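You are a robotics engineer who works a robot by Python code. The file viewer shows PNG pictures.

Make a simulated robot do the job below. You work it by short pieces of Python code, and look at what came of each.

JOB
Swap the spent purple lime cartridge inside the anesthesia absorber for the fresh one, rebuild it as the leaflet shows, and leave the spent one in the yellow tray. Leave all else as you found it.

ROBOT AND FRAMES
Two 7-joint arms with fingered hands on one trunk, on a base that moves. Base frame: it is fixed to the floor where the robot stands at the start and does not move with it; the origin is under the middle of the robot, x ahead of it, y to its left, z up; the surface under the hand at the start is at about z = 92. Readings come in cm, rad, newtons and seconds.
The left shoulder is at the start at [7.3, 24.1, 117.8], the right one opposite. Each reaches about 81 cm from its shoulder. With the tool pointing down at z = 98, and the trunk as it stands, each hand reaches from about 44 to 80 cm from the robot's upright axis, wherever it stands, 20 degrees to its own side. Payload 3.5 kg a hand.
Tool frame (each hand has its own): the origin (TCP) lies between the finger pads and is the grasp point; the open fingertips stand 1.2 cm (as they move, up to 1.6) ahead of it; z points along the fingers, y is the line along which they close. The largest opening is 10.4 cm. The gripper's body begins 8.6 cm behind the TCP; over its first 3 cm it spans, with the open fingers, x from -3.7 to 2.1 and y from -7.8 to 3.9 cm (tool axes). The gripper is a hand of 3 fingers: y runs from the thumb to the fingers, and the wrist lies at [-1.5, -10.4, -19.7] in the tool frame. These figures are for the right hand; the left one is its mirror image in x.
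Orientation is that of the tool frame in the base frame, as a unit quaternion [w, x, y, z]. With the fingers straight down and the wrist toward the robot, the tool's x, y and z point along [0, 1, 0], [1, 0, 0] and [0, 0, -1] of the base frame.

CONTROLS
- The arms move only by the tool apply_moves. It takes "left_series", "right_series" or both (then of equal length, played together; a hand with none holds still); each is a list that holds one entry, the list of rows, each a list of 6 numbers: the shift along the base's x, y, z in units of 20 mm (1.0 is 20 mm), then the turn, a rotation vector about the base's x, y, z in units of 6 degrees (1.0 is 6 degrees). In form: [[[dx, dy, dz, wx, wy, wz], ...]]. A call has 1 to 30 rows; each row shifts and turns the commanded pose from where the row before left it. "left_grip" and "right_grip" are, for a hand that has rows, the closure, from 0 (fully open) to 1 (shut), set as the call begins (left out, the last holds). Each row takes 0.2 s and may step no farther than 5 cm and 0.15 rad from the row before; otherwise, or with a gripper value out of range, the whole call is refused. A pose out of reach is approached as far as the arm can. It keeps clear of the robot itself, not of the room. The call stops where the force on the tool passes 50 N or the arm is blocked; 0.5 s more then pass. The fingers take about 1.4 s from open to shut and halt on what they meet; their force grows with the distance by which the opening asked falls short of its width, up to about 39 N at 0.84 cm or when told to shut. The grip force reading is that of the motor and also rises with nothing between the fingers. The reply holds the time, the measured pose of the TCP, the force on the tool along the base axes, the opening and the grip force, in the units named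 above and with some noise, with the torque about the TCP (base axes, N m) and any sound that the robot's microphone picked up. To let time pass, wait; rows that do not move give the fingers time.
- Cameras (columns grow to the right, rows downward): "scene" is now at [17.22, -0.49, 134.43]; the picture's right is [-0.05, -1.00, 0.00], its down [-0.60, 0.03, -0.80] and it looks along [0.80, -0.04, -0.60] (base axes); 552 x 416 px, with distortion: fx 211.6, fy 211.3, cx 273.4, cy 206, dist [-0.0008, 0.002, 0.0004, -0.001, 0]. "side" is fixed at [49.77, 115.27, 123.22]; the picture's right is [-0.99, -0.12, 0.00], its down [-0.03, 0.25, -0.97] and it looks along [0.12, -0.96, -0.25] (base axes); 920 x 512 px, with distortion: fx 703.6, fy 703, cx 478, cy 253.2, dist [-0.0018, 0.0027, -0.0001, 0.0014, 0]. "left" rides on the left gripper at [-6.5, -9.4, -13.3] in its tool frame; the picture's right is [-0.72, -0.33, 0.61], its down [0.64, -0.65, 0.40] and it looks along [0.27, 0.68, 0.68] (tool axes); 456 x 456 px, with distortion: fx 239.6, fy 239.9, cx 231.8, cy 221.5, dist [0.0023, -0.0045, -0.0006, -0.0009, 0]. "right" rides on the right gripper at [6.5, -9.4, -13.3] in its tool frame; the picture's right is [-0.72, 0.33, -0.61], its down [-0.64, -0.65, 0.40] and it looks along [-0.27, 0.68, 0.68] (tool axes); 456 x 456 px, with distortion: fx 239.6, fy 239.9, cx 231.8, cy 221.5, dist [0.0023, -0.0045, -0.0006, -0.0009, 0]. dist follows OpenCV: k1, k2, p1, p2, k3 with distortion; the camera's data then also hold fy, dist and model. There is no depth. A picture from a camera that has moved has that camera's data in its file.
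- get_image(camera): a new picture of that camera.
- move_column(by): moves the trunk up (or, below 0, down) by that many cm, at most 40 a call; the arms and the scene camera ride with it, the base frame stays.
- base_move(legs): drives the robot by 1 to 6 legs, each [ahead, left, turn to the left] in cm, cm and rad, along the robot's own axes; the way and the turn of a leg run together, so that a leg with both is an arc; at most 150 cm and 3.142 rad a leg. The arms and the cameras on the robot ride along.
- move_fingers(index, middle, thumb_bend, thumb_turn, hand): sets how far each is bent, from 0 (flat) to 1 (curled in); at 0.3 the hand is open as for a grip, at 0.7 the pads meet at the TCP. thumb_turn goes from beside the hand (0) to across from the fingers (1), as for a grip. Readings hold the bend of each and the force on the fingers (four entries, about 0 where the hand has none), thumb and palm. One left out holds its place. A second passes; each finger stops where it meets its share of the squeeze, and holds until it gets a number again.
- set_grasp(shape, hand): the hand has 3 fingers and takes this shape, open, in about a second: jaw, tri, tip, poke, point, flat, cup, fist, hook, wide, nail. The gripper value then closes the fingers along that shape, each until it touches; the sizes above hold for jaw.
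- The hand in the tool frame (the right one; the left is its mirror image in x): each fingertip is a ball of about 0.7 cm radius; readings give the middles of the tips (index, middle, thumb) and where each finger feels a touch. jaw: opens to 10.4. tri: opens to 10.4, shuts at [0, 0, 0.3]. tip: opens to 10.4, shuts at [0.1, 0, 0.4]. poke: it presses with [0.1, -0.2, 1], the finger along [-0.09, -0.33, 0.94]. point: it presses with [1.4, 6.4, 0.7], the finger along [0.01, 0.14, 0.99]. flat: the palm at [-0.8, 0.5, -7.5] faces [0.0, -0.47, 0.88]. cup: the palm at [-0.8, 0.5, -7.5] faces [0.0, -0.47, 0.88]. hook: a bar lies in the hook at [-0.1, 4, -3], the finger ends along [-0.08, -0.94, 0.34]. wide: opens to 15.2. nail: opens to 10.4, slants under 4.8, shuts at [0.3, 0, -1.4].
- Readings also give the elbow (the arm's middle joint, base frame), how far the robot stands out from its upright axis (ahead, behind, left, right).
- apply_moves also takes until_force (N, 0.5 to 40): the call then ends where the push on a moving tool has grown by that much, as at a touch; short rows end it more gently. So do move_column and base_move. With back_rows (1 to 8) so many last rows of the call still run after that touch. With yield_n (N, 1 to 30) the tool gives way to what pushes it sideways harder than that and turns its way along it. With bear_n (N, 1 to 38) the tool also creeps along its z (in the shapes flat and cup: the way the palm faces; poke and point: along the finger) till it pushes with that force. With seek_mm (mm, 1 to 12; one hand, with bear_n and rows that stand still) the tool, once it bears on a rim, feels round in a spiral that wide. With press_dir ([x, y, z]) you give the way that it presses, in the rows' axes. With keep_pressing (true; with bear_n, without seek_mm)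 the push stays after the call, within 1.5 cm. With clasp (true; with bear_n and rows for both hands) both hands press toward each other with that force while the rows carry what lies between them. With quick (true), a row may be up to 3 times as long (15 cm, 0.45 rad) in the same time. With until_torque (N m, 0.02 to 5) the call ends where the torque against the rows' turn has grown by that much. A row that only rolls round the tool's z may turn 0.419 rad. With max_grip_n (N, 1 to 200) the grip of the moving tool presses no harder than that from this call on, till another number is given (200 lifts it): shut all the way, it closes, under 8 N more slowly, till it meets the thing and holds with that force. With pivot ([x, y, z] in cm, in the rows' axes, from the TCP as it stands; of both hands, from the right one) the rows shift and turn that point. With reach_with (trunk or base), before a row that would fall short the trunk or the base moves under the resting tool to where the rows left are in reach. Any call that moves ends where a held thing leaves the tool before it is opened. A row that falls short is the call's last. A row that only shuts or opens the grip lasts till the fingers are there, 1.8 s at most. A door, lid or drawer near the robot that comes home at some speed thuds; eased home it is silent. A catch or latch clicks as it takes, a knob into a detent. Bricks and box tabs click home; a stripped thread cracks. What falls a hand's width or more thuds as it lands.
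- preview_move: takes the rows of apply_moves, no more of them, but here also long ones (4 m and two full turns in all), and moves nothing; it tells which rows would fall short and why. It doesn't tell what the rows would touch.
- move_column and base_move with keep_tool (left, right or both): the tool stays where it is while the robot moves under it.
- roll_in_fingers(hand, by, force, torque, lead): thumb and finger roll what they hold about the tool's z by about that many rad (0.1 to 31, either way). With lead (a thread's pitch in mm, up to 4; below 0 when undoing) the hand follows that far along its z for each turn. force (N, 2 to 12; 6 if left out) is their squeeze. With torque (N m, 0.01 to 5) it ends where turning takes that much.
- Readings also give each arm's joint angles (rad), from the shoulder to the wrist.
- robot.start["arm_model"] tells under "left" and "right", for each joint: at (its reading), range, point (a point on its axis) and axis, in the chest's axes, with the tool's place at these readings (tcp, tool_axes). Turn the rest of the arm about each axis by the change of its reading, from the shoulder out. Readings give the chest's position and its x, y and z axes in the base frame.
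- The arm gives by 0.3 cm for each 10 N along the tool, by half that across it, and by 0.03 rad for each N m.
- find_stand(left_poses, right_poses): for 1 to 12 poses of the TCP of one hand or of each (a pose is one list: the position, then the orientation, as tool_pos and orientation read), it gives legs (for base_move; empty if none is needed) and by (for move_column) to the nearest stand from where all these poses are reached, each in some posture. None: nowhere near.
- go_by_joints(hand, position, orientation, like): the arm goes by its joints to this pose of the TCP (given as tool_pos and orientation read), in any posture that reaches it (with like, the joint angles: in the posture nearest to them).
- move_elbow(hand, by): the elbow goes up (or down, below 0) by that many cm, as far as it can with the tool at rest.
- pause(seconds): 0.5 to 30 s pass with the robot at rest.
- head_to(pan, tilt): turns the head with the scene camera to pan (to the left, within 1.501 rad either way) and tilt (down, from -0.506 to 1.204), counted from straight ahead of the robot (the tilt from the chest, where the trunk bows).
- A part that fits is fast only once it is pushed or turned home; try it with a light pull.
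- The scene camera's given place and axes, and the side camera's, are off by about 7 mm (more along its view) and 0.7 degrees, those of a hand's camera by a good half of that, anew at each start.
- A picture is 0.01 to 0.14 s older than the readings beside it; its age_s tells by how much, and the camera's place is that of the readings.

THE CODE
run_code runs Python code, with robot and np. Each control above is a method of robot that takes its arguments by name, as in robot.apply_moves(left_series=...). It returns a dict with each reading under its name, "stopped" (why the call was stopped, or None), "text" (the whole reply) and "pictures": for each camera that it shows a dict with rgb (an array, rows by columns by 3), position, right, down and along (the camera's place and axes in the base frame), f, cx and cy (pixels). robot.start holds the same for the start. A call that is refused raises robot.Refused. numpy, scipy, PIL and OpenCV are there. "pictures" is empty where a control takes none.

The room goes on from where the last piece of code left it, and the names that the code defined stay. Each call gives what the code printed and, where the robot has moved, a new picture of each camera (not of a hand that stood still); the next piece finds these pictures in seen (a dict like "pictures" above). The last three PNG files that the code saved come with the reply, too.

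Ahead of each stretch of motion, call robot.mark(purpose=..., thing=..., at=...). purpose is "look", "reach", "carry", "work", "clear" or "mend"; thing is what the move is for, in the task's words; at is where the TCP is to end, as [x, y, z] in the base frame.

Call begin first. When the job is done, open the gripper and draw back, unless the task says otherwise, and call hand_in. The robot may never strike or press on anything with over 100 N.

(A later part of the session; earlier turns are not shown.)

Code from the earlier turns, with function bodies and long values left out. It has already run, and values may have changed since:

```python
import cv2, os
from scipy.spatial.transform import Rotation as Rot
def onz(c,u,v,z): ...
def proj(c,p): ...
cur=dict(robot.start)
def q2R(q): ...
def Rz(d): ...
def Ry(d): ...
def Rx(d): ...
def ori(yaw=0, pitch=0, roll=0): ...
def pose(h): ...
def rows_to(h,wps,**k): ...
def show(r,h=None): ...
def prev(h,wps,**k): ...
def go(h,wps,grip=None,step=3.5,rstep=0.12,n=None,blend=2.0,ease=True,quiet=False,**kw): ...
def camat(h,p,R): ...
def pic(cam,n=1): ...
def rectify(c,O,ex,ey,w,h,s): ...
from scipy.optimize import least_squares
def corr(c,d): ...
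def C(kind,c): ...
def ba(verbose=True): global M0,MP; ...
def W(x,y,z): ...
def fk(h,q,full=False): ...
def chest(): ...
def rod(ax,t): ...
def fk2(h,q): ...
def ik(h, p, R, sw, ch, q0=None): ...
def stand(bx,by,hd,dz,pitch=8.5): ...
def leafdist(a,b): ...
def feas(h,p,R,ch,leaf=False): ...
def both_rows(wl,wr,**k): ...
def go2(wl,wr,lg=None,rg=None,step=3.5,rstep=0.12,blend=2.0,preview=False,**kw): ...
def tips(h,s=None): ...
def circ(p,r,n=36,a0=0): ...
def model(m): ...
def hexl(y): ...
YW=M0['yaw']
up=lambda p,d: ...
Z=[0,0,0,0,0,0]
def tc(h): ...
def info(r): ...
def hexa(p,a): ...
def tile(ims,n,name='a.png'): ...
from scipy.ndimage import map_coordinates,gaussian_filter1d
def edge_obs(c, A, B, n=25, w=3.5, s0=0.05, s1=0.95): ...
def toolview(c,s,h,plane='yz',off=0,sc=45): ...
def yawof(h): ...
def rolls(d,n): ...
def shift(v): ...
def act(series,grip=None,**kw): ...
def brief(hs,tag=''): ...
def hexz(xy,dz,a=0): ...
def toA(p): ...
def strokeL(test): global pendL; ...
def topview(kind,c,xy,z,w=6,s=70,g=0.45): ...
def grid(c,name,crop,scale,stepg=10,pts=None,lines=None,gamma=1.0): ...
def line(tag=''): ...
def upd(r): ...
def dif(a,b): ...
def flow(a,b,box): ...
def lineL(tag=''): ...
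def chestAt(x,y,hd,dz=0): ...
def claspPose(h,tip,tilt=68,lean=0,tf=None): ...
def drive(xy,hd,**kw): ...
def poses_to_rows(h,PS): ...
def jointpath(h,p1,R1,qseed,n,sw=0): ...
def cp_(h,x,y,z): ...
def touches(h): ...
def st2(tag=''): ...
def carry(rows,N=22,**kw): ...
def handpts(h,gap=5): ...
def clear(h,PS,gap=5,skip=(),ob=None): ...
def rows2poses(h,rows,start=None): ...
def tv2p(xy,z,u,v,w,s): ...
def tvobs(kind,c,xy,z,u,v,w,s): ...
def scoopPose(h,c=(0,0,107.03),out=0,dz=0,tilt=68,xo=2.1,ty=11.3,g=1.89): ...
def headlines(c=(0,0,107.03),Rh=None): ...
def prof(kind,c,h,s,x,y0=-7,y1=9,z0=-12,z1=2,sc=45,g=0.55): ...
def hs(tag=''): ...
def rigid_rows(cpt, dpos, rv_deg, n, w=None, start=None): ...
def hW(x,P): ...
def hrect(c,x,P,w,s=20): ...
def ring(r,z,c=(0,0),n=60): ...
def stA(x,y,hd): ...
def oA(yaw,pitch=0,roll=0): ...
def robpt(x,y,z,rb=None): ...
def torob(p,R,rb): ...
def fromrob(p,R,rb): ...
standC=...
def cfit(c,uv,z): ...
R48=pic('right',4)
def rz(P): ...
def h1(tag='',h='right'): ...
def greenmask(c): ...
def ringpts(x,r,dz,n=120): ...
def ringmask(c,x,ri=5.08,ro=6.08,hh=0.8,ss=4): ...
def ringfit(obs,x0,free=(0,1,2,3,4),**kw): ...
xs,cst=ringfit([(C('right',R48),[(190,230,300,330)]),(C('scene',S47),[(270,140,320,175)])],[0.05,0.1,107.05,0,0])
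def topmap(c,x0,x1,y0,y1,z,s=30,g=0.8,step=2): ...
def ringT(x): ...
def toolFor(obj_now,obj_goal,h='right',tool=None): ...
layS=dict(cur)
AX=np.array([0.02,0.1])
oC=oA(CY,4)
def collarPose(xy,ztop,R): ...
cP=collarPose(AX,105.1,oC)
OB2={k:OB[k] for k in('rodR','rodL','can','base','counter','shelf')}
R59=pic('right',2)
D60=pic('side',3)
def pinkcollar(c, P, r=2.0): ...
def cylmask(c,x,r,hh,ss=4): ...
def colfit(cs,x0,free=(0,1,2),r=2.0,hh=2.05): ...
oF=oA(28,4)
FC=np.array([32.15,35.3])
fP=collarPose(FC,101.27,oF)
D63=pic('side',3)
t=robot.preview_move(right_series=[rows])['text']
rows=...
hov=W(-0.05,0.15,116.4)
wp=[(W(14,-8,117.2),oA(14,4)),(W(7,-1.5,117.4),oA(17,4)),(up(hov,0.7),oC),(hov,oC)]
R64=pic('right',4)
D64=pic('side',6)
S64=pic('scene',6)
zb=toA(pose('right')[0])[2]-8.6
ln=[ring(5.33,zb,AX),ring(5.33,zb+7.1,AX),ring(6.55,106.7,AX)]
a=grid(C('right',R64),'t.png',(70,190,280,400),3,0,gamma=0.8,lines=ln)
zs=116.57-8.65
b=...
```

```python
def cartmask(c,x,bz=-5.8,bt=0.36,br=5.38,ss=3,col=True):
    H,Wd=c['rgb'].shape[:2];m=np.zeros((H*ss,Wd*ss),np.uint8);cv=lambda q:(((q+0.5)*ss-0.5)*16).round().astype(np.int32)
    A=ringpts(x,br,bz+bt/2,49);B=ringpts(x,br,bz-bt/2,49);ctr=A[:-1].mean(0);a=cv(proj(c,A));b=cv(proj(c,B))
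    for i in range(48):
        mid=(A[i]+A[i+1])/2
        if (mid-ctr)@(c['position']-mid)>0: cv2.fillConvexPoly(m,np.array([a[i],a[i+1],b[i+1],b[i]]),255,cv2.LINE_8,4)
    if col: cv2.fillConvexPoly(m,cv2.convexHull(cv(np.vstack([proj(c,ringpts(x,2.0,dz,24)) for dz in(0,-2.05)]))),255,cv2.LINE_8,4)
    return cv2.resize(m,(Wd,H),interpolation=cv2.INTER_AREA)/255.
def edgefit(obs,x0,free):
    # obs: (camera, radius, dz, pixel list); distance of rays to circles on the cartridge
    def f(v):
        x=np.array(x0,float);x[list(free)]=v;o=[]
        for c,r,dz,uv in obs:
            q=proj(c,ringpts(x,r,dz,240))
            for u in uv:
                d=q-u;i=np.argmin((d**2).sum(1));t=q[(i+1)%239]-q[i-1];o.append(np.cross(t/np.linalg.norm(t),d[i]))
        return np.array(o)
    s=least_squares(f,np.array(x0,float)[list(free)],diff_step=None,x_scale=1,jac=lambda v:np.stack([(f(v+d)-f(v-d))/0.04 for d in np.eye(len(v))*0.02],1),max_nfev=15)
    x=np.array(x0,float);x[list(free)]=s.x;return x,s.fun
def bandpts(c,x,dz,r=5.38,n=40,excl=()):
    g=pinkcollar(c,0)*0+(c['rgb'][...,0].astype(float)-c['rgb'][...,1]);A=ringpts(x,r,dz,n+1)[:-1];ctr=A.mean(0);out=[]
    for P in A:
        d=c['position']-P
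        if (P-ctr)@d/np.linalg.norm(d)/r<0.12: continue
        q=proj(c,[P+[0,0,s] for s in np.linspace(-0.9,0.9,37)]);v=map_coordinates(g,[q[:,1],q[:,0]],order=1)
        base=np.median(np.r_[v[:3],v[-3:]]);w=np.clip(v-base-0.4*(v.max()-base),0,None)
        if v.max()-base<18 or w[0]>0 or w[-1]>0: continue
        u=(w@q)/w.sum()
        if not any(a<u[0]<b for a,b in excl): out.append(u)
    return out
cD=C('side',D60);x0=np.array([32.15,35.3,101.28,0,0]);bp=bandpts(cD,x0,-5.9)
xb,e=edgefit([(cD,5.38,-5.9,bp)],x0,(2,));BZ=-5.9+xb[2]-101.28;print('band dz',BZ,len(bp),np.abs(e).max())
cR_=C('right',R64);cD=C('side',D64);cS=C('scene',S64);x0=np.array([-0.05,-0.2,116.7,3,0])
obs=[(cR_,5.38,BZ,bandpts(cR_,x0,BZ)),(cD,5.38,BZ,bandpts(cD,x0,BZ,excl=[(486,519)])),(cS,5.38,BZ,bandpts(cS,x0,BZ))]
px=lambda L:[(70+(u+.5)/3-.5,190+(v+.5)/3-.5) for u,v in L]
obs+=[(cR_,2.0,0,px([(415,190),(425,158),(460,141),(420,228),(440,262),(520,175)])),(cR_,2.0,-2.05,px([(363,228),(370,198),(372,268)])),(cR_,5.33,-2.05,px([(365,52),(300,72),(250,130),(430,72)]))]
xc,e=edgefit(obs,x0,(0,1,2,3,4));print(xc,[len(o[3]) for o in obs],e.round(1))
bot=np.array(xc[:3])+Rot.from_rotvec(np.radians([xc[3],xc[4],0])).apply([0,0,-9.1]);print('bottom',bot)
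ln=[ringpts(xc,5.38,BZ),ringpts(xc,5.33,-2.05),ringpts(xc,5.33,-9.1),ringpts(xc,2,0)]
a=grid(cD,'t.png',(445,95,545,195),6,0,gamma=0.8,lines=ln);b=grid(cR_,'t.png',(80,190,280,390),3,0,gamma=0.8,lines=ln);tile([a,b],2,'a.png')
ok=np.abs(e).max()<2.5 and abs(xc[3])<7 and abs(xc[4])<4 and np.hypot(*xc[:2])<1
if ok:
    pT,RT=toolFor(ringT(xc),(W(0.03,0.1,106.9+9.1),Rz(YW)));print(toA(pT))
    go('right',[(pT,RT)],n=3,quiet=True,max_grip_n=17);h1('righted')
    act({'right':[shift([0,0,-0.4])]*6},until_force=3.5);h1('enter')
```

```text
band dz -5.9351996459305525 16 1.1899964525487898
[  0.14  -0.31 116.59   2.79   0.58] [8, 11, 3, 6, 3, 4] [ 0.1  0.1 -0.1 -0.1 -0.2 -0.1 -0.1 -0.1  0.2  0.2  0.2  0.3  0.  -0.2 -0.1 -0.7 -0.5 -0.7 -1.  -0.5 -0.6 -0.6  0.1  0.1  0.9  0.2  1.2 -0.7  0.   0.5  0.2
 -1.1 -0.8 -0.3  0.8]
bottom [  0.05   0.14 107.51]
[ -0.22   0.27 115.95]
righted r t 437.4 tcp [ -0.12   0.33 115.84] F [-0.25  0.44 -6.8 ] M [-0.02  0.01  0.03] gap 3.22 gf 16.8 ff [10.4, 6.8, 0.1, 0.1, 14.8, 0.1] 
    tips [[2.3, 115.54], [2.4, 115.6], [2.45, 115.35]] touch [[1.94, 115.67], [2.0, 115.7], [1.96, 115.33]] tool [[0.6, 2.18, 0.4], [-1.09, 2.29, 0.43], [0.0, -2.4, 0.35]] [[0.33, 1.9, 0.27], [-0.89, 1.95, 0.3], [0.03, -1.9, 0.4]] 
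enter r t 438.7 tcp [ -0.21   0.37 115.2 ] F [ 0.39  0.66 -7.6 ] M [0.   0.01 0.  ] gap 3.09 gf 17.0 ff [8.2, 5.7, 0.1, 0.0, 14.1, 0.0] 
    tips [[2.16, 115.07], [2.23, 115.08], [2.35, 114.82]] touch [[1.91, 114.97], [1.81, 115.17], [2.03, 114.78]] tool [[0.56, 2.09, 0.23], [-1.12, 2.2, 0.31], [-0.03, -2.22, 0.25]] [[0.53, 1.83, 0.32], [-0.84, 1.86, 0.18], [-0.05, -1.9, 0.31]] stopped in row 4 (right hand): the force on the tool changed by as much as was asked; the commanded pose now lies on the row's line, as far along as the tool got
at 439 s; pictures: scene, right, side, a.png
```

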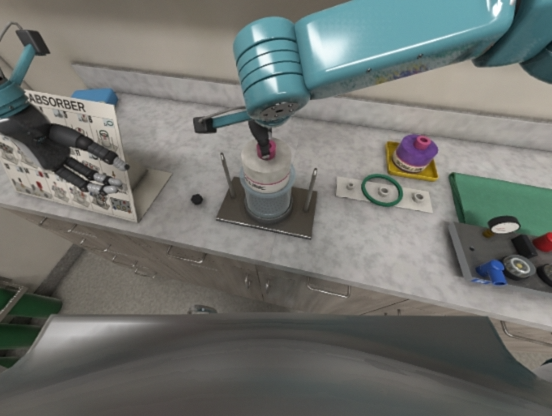

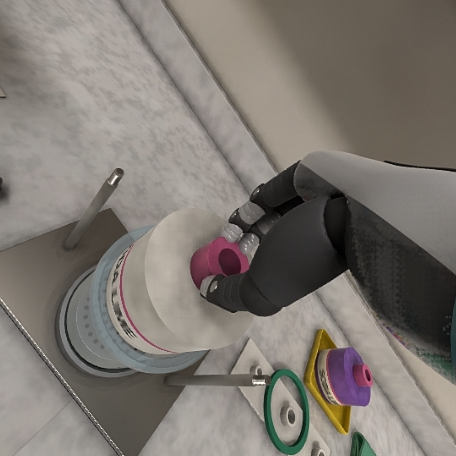

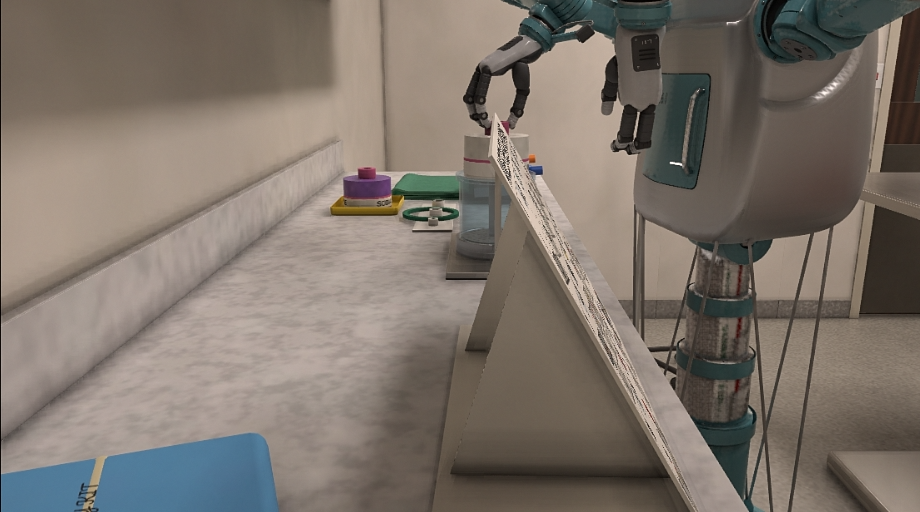

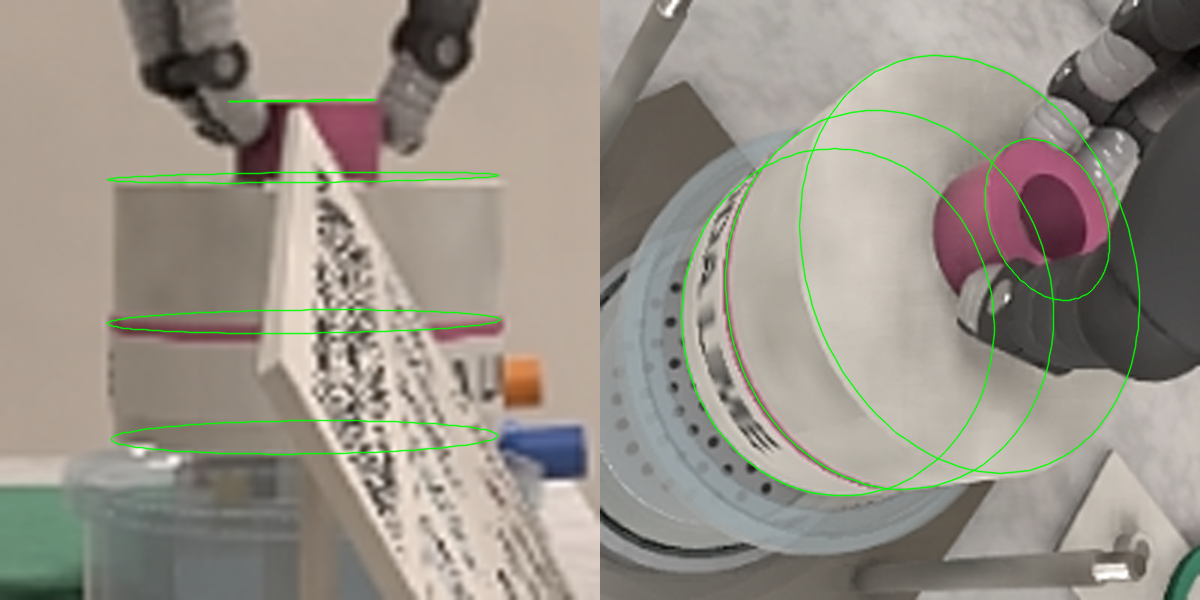

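```python
def fitcart(x0,R_,D_,S_):
    cR_=C('right',R_);cD=C('side',D_);cS=C('scene',S_)
    obs=[(cR_,5.38,BZ,bandpts(cR_,x0,BZ)),(cD,5.38,BZ,bandpts(cD,x0,BZ,excl=[(486,522)])),(cS,5.38,BZ,bandpts(cS,x0,BZ))]
    x,e=edgefit(obs,x0,(0,1,2));return x,np.abs(e).max()
print(fitcart(np.array([0.03,0.1,115.3,0,0]),seen['right'],seen['side'],seen['scene']))
act({'right':[shift([0,0,-0.5])]*4},until_force=4);h1('enter')
if cur['stopped'] is None:
    act({'right':[shift([0,0,-1.6])]*4+[shift([0,0,-0.9])]});h1('down')
    if cur['stopped'] is None:
        act({'right':[shift([0,0,-0.4])]*5},until_force=5);h1('seat')
D65=pic('side',3);R65=pic('right',2)
grid(C('side',D65),'c.png',(438,110,548,265),6,10,gamma=0.7);
```

```text
(array([  0.06,   0.08, 115.06,   0.  ,   0.  ]), np.float64(0.6517819241955015))
enter r t 440.0 tcp [ -0.26   0.39 113.09] F [-0.28  0.14 -7.7 ] M [-0.01  0.03  0.03] gap 3.02 gf 17.1 ff [8.3, 5.7, 0.0, 0.0, 14.1, 0.1] 
    tips [[2.1, 112.88], [2.18, 112.97], [2.4, 112.71]] touch [[1.89, 112.9], [1.84, 113.02], [2.09, 112.74]] tool [[0.61, 2.03, 0.3], [-1.12, 2.2, 0.31], [-0.03, -2.22, 0.25]] [[0.59, 1.8, 0.27], [-0.96, 1.9, 0.23], [-0.01, -1.91, 0.24]] 
down r t 441.5 tcp [ -0.2    0.42 105.87] F [ 0.56  0.43 -6.8 ] M [0.04 0.01 0.02] gap 3.02 gf 17.2 ff [8.3, 5.8, 0.0, 0.1, 14.1, 0.1] 
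    tips [[2.17, 105.67], [2.23, 105.74], [2.34, 105.49]] touch [[1.88, 105.63], [1.9, 105.67], [2.05, 105.45]] tool [[0.61, 2.03, 0.3], [-1.12, 2.2, 0.31], [-0.03, -2.22, 0.25]] [[0.44, 1.79, 0.33], [-0.89, 1.92, 0.36], [0.05, -1.92, 0.3]] 
seat r t 442.7 tcp [ -0.18   0.42 105.11] F [ 1.1  -0.04 -4.4 ] M [-0.03  0.07  0.05] gap 3.02 gf 17.1 ff [8.9, 6.6, 0.0, 0.1, 14.7, 0.0] 
    tips [[2.22, 104.79], [2.25, 104.98], [2.34, 104.72]] touch [[1.99, 104.89], [1.92, 104.9], [1.97, 104.73]] tool [[0.54, 2.11, 0.42], [-1.12, 2.2, 0.31], [-0.14, -2.26, 0.26]] [[0.57, 1.84, 0.3], [-1.02, 1.88, 0.37], [-0.16, -1.89, 0.28]] stopped in row 4 (right hand): the force on the tool changed by as much as was asked; the commanded pose now lies on the row's line, as far along as the tool got
at 443 s; pictures: scene, right, side, c.png
```

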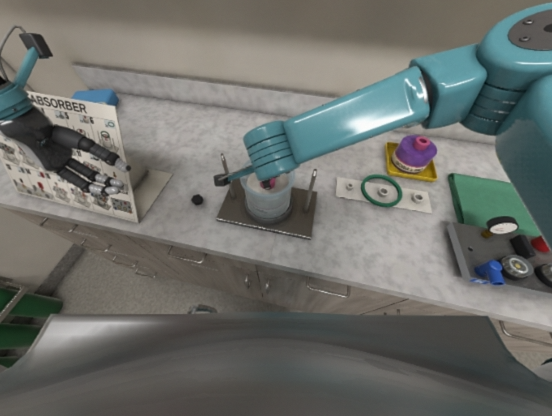

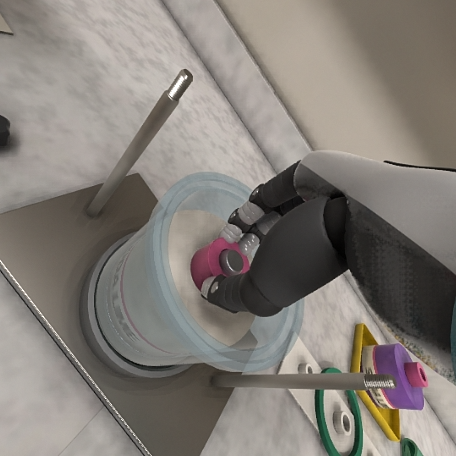

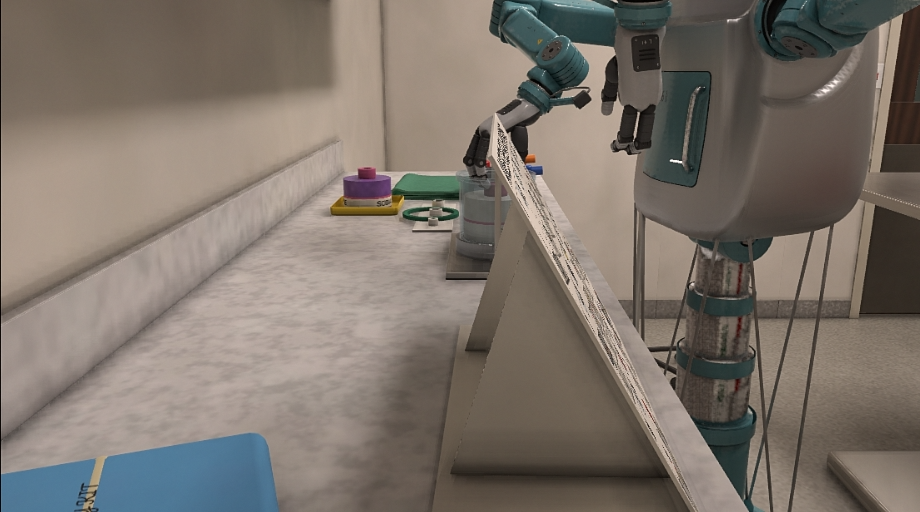

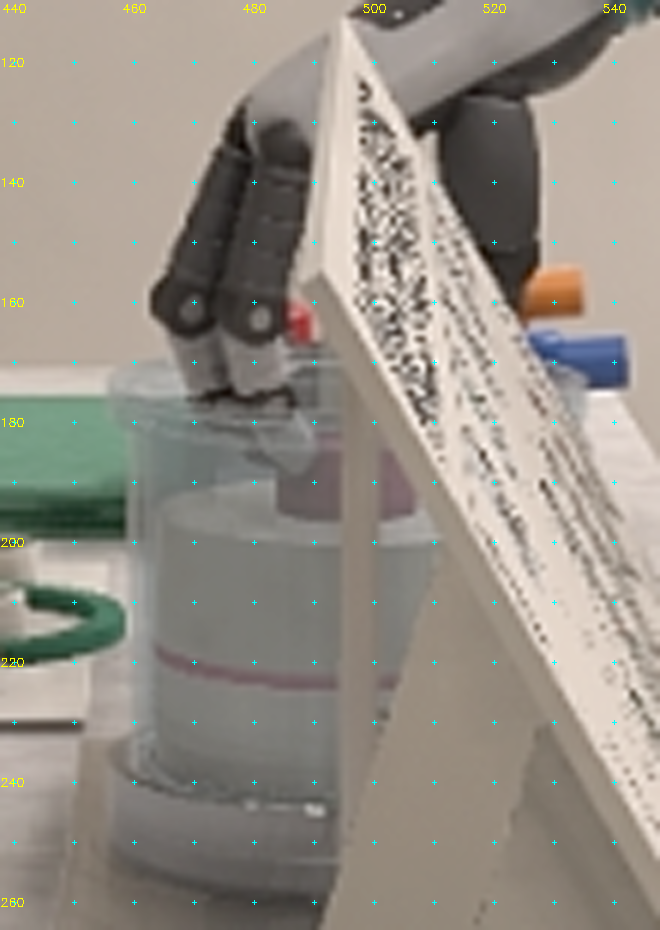

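```python
act({'right':[shift([0,0,-0.3])]});h1('home')
robot.mark(purpose='clear',thing='fresh cartridge',at=up(pose('right')[0],8).tolist())
act({'right':[Z]},0.57);h1('open')
R66=pic('right',3);S66=pic('scene',4);D66=pic('side',4)
xr,cst=ringfit([(C('right',R64),[(345,400,456,456)]),(C('scene',S66),[]),(C('right',R59),[(345,400,456,456)])],[12.9,-32.7,93.4,0,0],free=(0,1,2));print(xr,cst)
print(toA(layS['right_tool_pos']))
oL_=q2R(layS['right_orientation']);ld=oL_.apply([0,1,0]);ld[2]=0;ld/=np.linalg.norm(ld);lx=np.array([-ld[1],ld[0],0])
oR2=oA(18,5);ld=Rz(YW+18).apply([1,0,0]);lx=Rz(YW+18).apply([0,1,0])
rP=W(xr[0],xr[1],93.4)+5.6*ld+0.22*lx;print(toA(rP))
robot.mark(purpose='reach',thing='green top gasket',at=rP.tolist())
p0,R0_=pose('right')
act({'right':[shift([0,0,1.2]),shift([0,0,2.4])]})
wp=[(W(1,0,114),oC),(W(13,-9,114),oR2),(up(rP,7),oR2),(up(rP,1.6),oR2)]
rows=rows_to('right',wp,step=4,rstep=0.12,blend=3);print(clear('right',rows2poses('right',rows),3,ob=OB2))
t=robot.preview_move(right_series=[rows])['text'];print(t)
if 'every row' in t: act({'right':rows},0.79);h1('over')
R67=pic('right',4);S67=pic('scene',4);D67=pic('side',4)
xr2,cst=ringfit([(C('right',R67),[(190,215,300,330)])],xr,free=(0,1));print(xr2,cst)
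grid(C('right',R67),'a.png',(60,180,340,456),3,0,lines=[ringpts(xr2,6.08,0),ringpts(xr2,5.08,0)],pts=tips('right'),gamma=0.8);
```

```text
home r t 443.3 tcp [ -0.19   0.42 105.06] F [ 0.77 -0.3   0.8 ] M [0.01 0.04 0.01] gap 3.02 gf 17.0 ff [8.9, 6.8, 0.1, 0.0, 15.1, 0.0] 
    tips [[2.12, 104.85], [2.24, 104.95], [2.35, 104.66]] touch [[1.97, 104.91], [1.93, 104.93], [2.03, 104.67]] tool [[0.61, 1.97, 0.31], [-1.12, 2.2, 0.31], [-0.14, -2.26, 0.26]] [[0.55, 1.83, 0.24], [-1.01, 1.91, 0.3], [-0.17, -1.94, 0.27]] 
open r t 445.4 tcp [ -0.29   0.51 105.06] F [-0.14  0.1  -1.48] M [ 0.02 -0.01  0.01] gap 4.46 gf 0.0 ff [0.1, 0.0, 0.1, 0.1, 0.1, 0.0] 
    tips [[2.99, 104.85], [2.95, 104.88], [3.24, 104.54]] touch [None, None, None] tool [[0.69, 2.91, 0.37], [-1.15, 3.02, 0.43], [0.03, -3.06, 0.32]] [None, None, None] 
[ 12.98 -32.52  93.62   0.     0.  ] 72.60349363367537
[ 18.08 -30.51  93.35]
[ 18.24 -30.58  93.4 ]
{'can': (1.9, 0, 24), 'counter': (1.3, 14, 24)}
every row is in reach
right fingertips at the last pose, as now bent (base frame): [[85.9, -27.1, 94.7], [86.7, -28.7, 94.7], [80.9, -30.3, 94.3]]
over r t 449.6 tcp [ 18.42 -30.43  94.6 ] F [-0.2   0.03 -0.3 ] M [-0.   -0.03 -0.01] gap 2.11 gf 0.1 ff [0.0, 0.0, 0.0, 0.0, 0.1, 0.0] 
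    tips [[35.55, 94.42], [37.18, 94.36], [35.24, 94.13]] touch [None, None, None] tool [[0.57, 1.82, 0.34], [-1.13, 1.8, 0.4], [0.03, -1.96, 0.3]] [None, None, None] 
[ 13.18 -32.57  93.62   0.     0.  ] 84.6087935616499
at 450 s; pictures: scene, right, side, a.png
```

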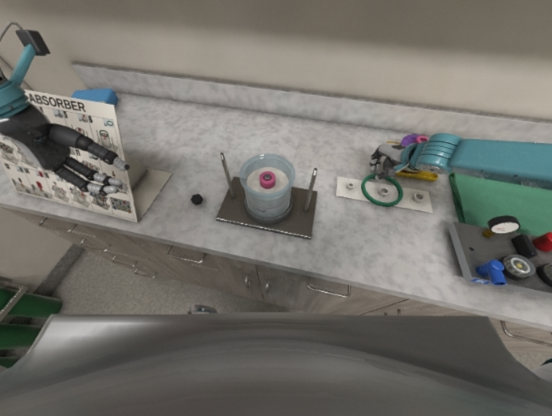

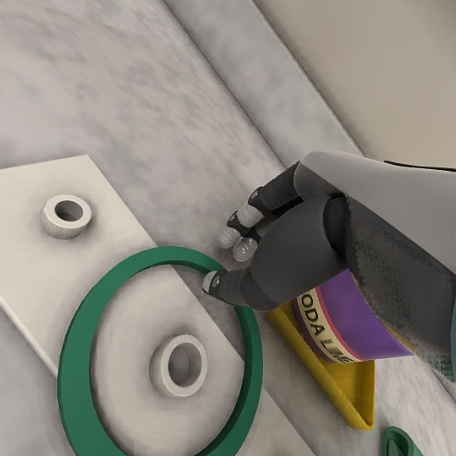

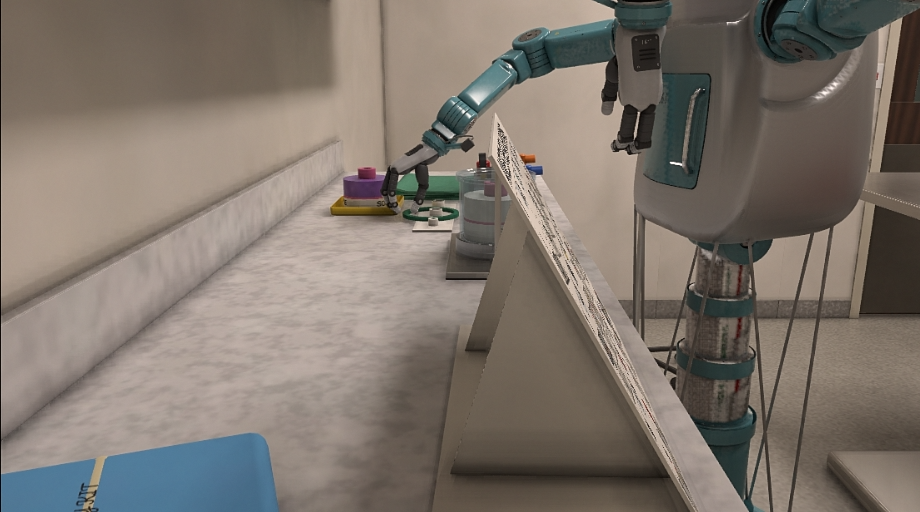

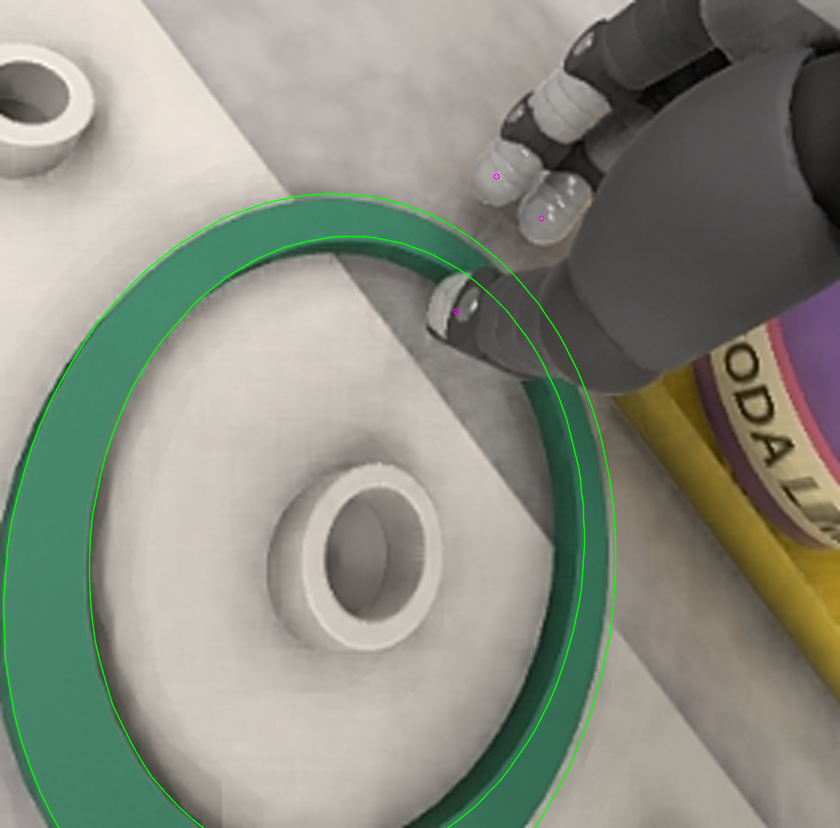

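```python
xr3,cst=ringfit([(C('right',R67),[(190,215,300,330)])],[13.2,-32.55,93.45,0,0],free=(0,1,2));print(xr3,cst)
xr2,cst=ringfit([(C('right',R67),[(190,215,300,330)])],[13.2,-32.55,93.4,0,0],free=(0,1));print(xr2,cst)
rP=W(xr2[0],xr2[1],93.38)+5.52*ld+0.22*lx;print(toA(rP))
go('right',[(up(rP,0.6),oR2),(rP,oR2)],grip=0.825,step=0.4,blend=0.2,quiet=True,until_force=2.5);h1('down')
act({'right':[Z]},0.98,max_grip_n=11);act({'right':[Z,Z]});h1('shut')
t=cur.get('right_touch')
if t and t[0] and t[2] and cur['right_finger_gap']>0.4:
    robot.mark(purpose='carry',thing='green top gasket',at=W(5.3,2.0,107.6).tolist())
    act({'right':[shift([0,0,0.4]),shift([0,0,0.8]),shift([0,0,1.2]),shift([0,0,1.2])]});h1('lift')
R68=pic('right',3);S68=pic('scene',4);D68=pic('side',4)
xh,cst=ringfit([(C('right',R68),[(200,215,300,330)])],[xr2[0],xr2[1],96.9,0,-2]);print(xh,cst)
grid(C('side',D68),'c.png',(385,160,475,235),10,0,pts=tips('right'),lines=[ringpts(xh,6.08,0),ringpts(xh,6.08,-.8)],gamma=0.7);
```

```text
[ 13.22 -32.59  93.4    0.     0.  ] 6.210604012193399
[ 13.21 -32.59  93.4    0.     0.  ] 6.351312335890294
[ 18.4  -30.68  93.38]
down r t 450.9 tcp [ 18.35 -30.76  93.63] F [-0.36  0.35 -0.1 ] M [ 0.02 -0.01  0.  ] gap 1.88 gf 0.1 ff [0.0, 0.0, 0.1, 0.0, 0.1, 0.0] 
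    tips [[35.67, 93.36], [37.34, 93.4], [35.59, 93.19]] touch [None, None, None] tool [[0.65, 1.61, 0.41], [-1.1, 1.54, 0.37], [-0.03, -1.68, 0.29]] [None, None, None] 
shut r t 452.8 tcp [ 18.35 -30.77  93.63] F [ 0.56  0.22 -0.28] M [-0.01  0.01  0.01] gap 0.68 gf 11.3 ff [5.1, 3.8, 0.0, 0.0, 9.1, 0.1] 
    tips [[35.5, 93.35], [37.27, 93.29], [35.64, 93.3]] touch [[35.46, 93.34], [36.97, 93.23], [35.84, 93.29]] tool [[0.64, 0.89, 0.36], [-1.2, 0.86, 0.42], [0.05, -1.02, 0.24]] [[0.55, 0.4, 0.32], [-0.99, 0.44, 0.45], [-0.04, -0.49, 0.3]] 
lift r t 454.0 tcp [ 18.27 -30.88  97.16] F [-0.22 -0.88 -0.5 ] M [ 0.01 -0.05 -0.01] gap 0.67 gf 10.5 ff [5.4, 3.7, 0.0, 0.0, 9.2, 0.0] 
    tips [[35.54, 96.88], [37.32, 96.82], [35.7, 96.83]] touch [[35.44, 96.89], [37.02, 96.79], [35.89, 96.83]] tool [[0.64, 0.89, 0.36], [-1.2, 0.86, 0.42], [0.05, -1.02, 0.24]] [[0.62, 0.39, 0.3], [-1.0, 0.39, 0.41], [-0.04, -0.5, 0.29]] 
[ 13.03 -32.35  96.96   1.7   -2.61] 47.59400329855013
at 454 s; pictures: scene, right, side, c.png
```

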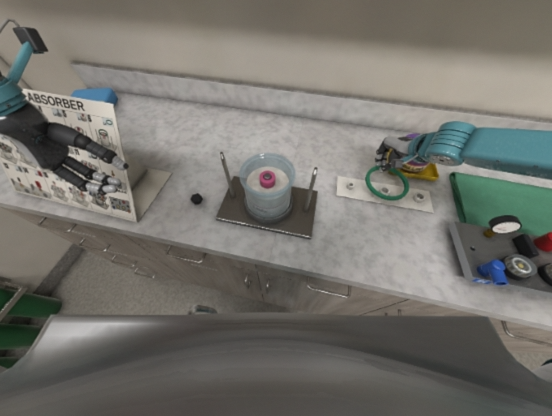

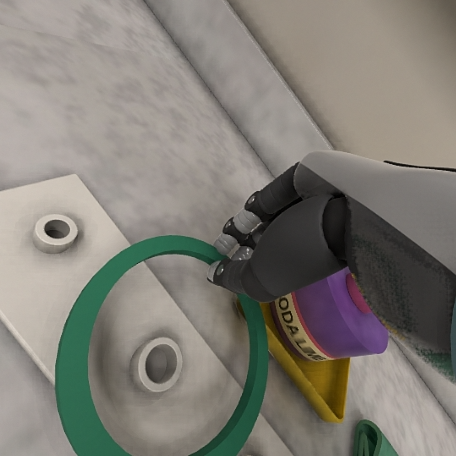

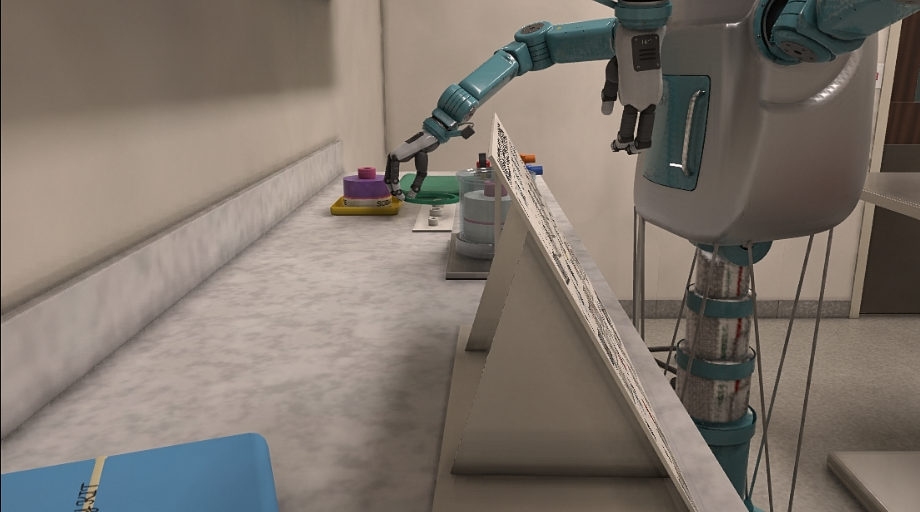

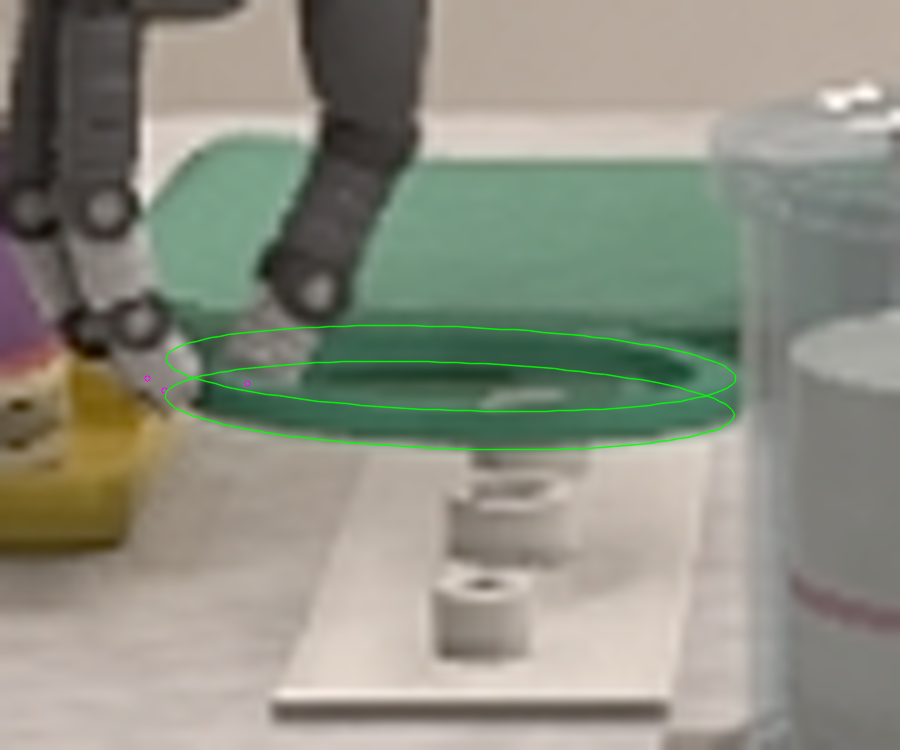

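```python
xh,cst=ringfit([(C('right',R68),[(200,215,300,330),(330,400,456,456)])],[xr2[0],xr2[1],96.8,0,-2]);print(xh,cst)
goal=(W(xs[0],xs[1],108.5),Rz(YW+8)*Ry(-1.0))
pT,RT=toolFor(ringT(xh),goal);print(toA(pT),Rz(-YW).apply(RT.as_matrix()[:,1]))
p0,R0_=pose('right')
wp=[(W(18.5,-27,105),R0_),(W(18,-14,112),RT),(W(13,-1,112.3),RT),(up(pT,2.5),RT),(pT,RT)]
rows=rows_to('right',wp,step=2.8,rstep=0.1,blend=3)
PS=rows2poses('right',rows);rc=R0_.inv().apply(ringT(xh)[0]-p0)
print(len(rows),[(round(float(np.hypot(*(toA(p+R.apply(rc))[:2]-[0,-10.7]))),1),round(float(np.hypot(*toA(p+R.apply(rc))[:2])),1),round(float(p[2]-1.3),1)) for p,R in PS])
t=robot.preview_move(right_series=[rows])['text'];print(t)
if 'every row' in t:
    act({'right':rows});h1('over')
R69=pic('right',4);S69=pic('scene',4);D69=pic('side',4)
xh,cst=ringfit([(C('right',R69),[(200,215,300,330)]),(C('scene',S69),[(250,130,280,155)])],[xs[0],xs[1],108.5,0,-1]);print(xh,cst)
ln=[ringpts(xh,6.08,0),ringpts(xh,6.08,-.8),ring(6.65,106.7,xs[:2])]
grid(C('side',D69),'c.png',(440,135,548,195),10,0,lines=ln,gamma=0.7);grid(C('right',R69),'a.png',(30,200,300,456),3,0,lines=ln,gamma=0.8);
```

```text
[ 13.03 -32.35  96.96   1.68  -2.6 ] 43.28241016893301
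[  4.97   2.28 108.52] [0.9  0.44 0.05]
19 [(24.8, 34.3, 97.1), (23.8, 33.3, 99.5), (22.8, 32.2, 101.9), (21.5, 30.7, 103.9), (19.9, 28.8, 105.3), (18.3, 26.8, 106.6), (16.7, 24.9, 107.9), (15.4, 23.0, 109.2), (14.1, 21.0, 110.2), (12.7, 18.7, 110.7), (11.3, 16.2, 110.8), (10.4, 13.7, 110.9), (10.2, 11.4, 110.9), (10.4, 9.2, 110.9), (10.3, 6.8, 110.7), (10.0, 4.2, 110.3), (10.3, 1.5, 109.9), (10.8, 0.1, 108.6), (10.8, 0.1, 107.2)]
every row is in reach
right fingertips at the last pose, as now bent (base frame): [[66.5, 2.9, 108.3], [67.5, 1.4, 108.3], [65.3, 1.3, 108.3]]
over r t 458.3 tcp [  5.     2.31 108.54] F [-0.66 -0.42 -1.1 ] M [-0.   -0.02 -0.01] gap 0.54 gf 11.5 ff [4.9, 4.7, 0.0, 0.1, 9.4, 0.0] 
    tips [[6.29, 108.18], [6.55, 108.15], [4.34, 108.19]] touch [[5.95, 108.13], [6.03, 108.18], [4.89, 108.19]] tool [[0.58, 0.81, 0.39], [-1.1, 0.95, 0.46], [-0.08, -1.13, 0.29]] [[0.63, 0.47, 0.42], [-0.99, 0.45, 0.41], [-0.11, -0.58, 0.32]] 
[  0.19  -0.33 108.06  -0.37  -2.85] 6.456085801876486
at 458 s; pictures: scene, right, side, c.png, a.png
```

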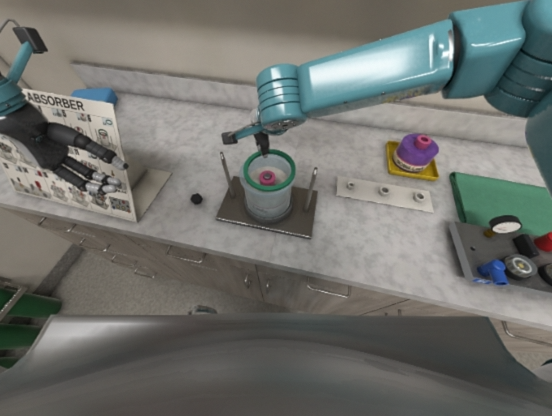

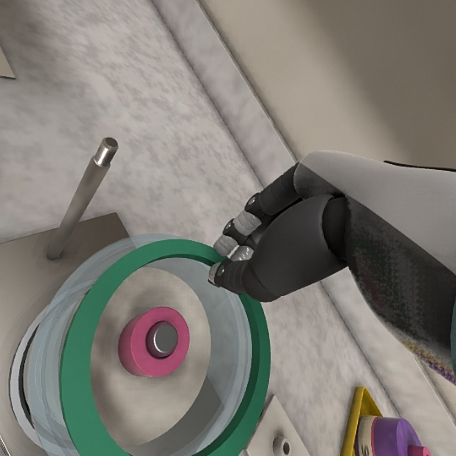

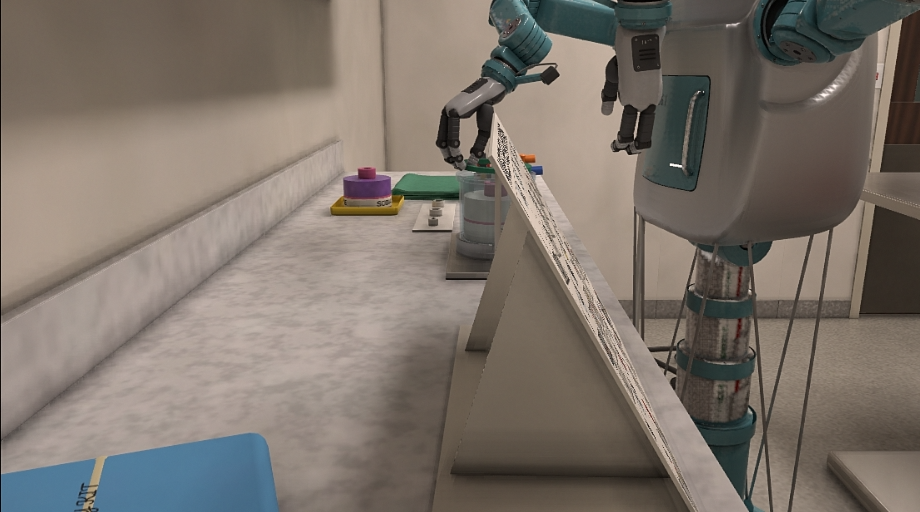

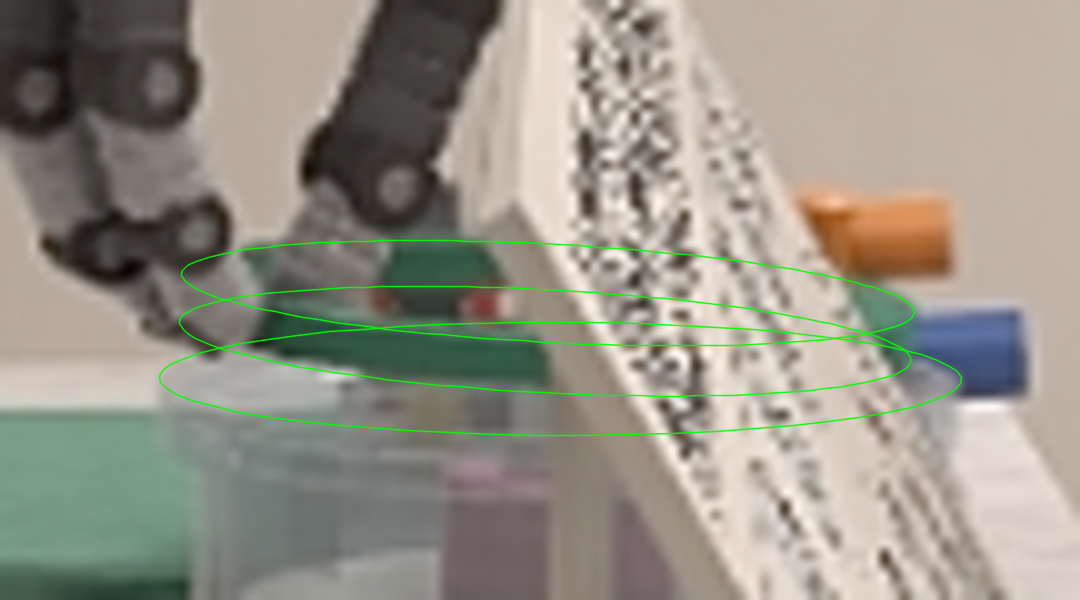

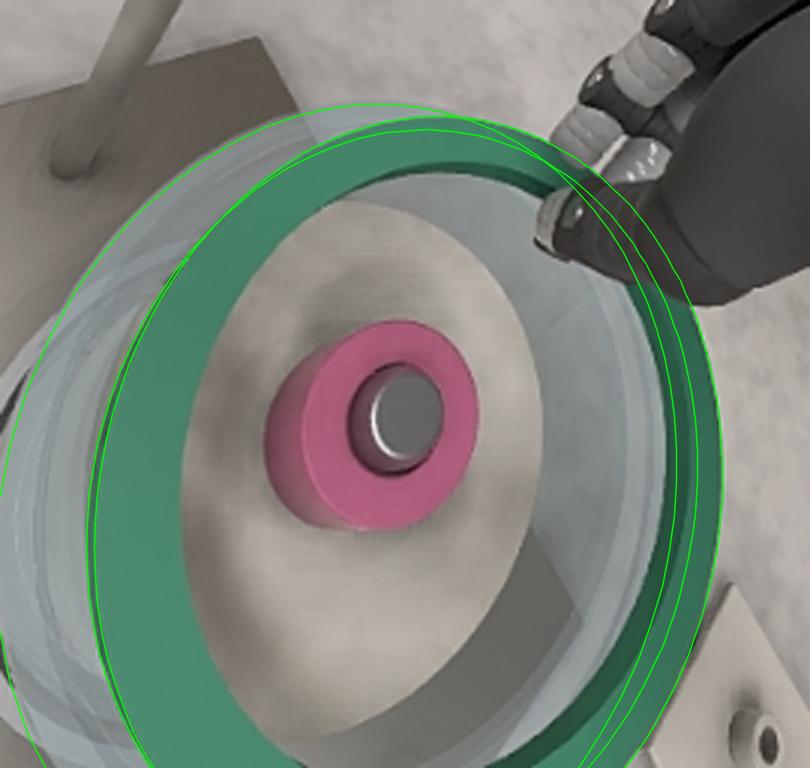

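```python
s48=toA(onz(C('right',R48),177.4,350.6,105.7));s69=toA(onz(C('right',R69),165.7,337.0,105.7));print(s48,s69)
ctr=xs[:2]+(s69-s48)[:2];print(ctr)
d=np.array([np.cos(np.radians(10)),np.sin(np.radians(10))])
p0,R0_=pose('right');c0=W(*xh[:3])
pA=p0+W(*(ctr+0.12*d),107.85)-c0;pB=p0+W(*(ctr+0.08*d),107.5)-c0;pC_=p0+W(*(ctr-0.04*d),107.35)-c0
rows=poses_to_rows('right',[(p0+(pA-p0)*0.5,R0_),(pA,R0_),(pB,R0_),(pC_,R0_)])
act({'right':rows},until_force=3);h1('set')
R70=pic('right',4);S70=pic('scene',4);D70=pic('side',4)
xh,cst=ringfit([(C('right',R70),[(200,215,300,330)]),(C('scene',S70),[(250,130,280,158)])],[xs[0],xs[1],107.35,0,-2]);print(xh,cst)
ln=[ringpts(xh,6.08,0),ringpts(xh,6.08,-.8)]
grid(C('side',D70),'c.png',(440,135,548,195),10,0,gamma=0.7);grid(C('right',R70),'a.png',(30,200,300,456),3,0,gamma=0.8);
```

```text
[  0.03   0.07 105.7 ] [  0.02   0.29 105.7 ]
[-0.01  0.3 ]
set r t 459.6 tcp [  4.9    2.87 107.88] F [ 0.35 -1.16 -0.7 ] M [ 0.02 -0.02 -0.01] gap 0.54 gf 11.2 ff [4.9, 4.9, 0.0, 0.1, 9.4, 0.1] 
    tips [[6.5, 107.52], [6.62, 107.5], [4.5, 107.53]] touch [[6.12, 107.57], [6.07, 107.55], [4.98, 107.48]] tool [[0.58, 0.81, 0.39], [-1.1, 0.95, 0.46], [-0.08, -1.13, 0.29]] [[0.56, 0.43, 0.32], [-0.97, 0.42, 0.38], [-0.14, -0.65, 0.37]] 
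[ -0.03   0.26 107.54   0.15  -2.29] 5.910025181708514
at 460 s; pictures: scene, right, side, c.png, a.png
```

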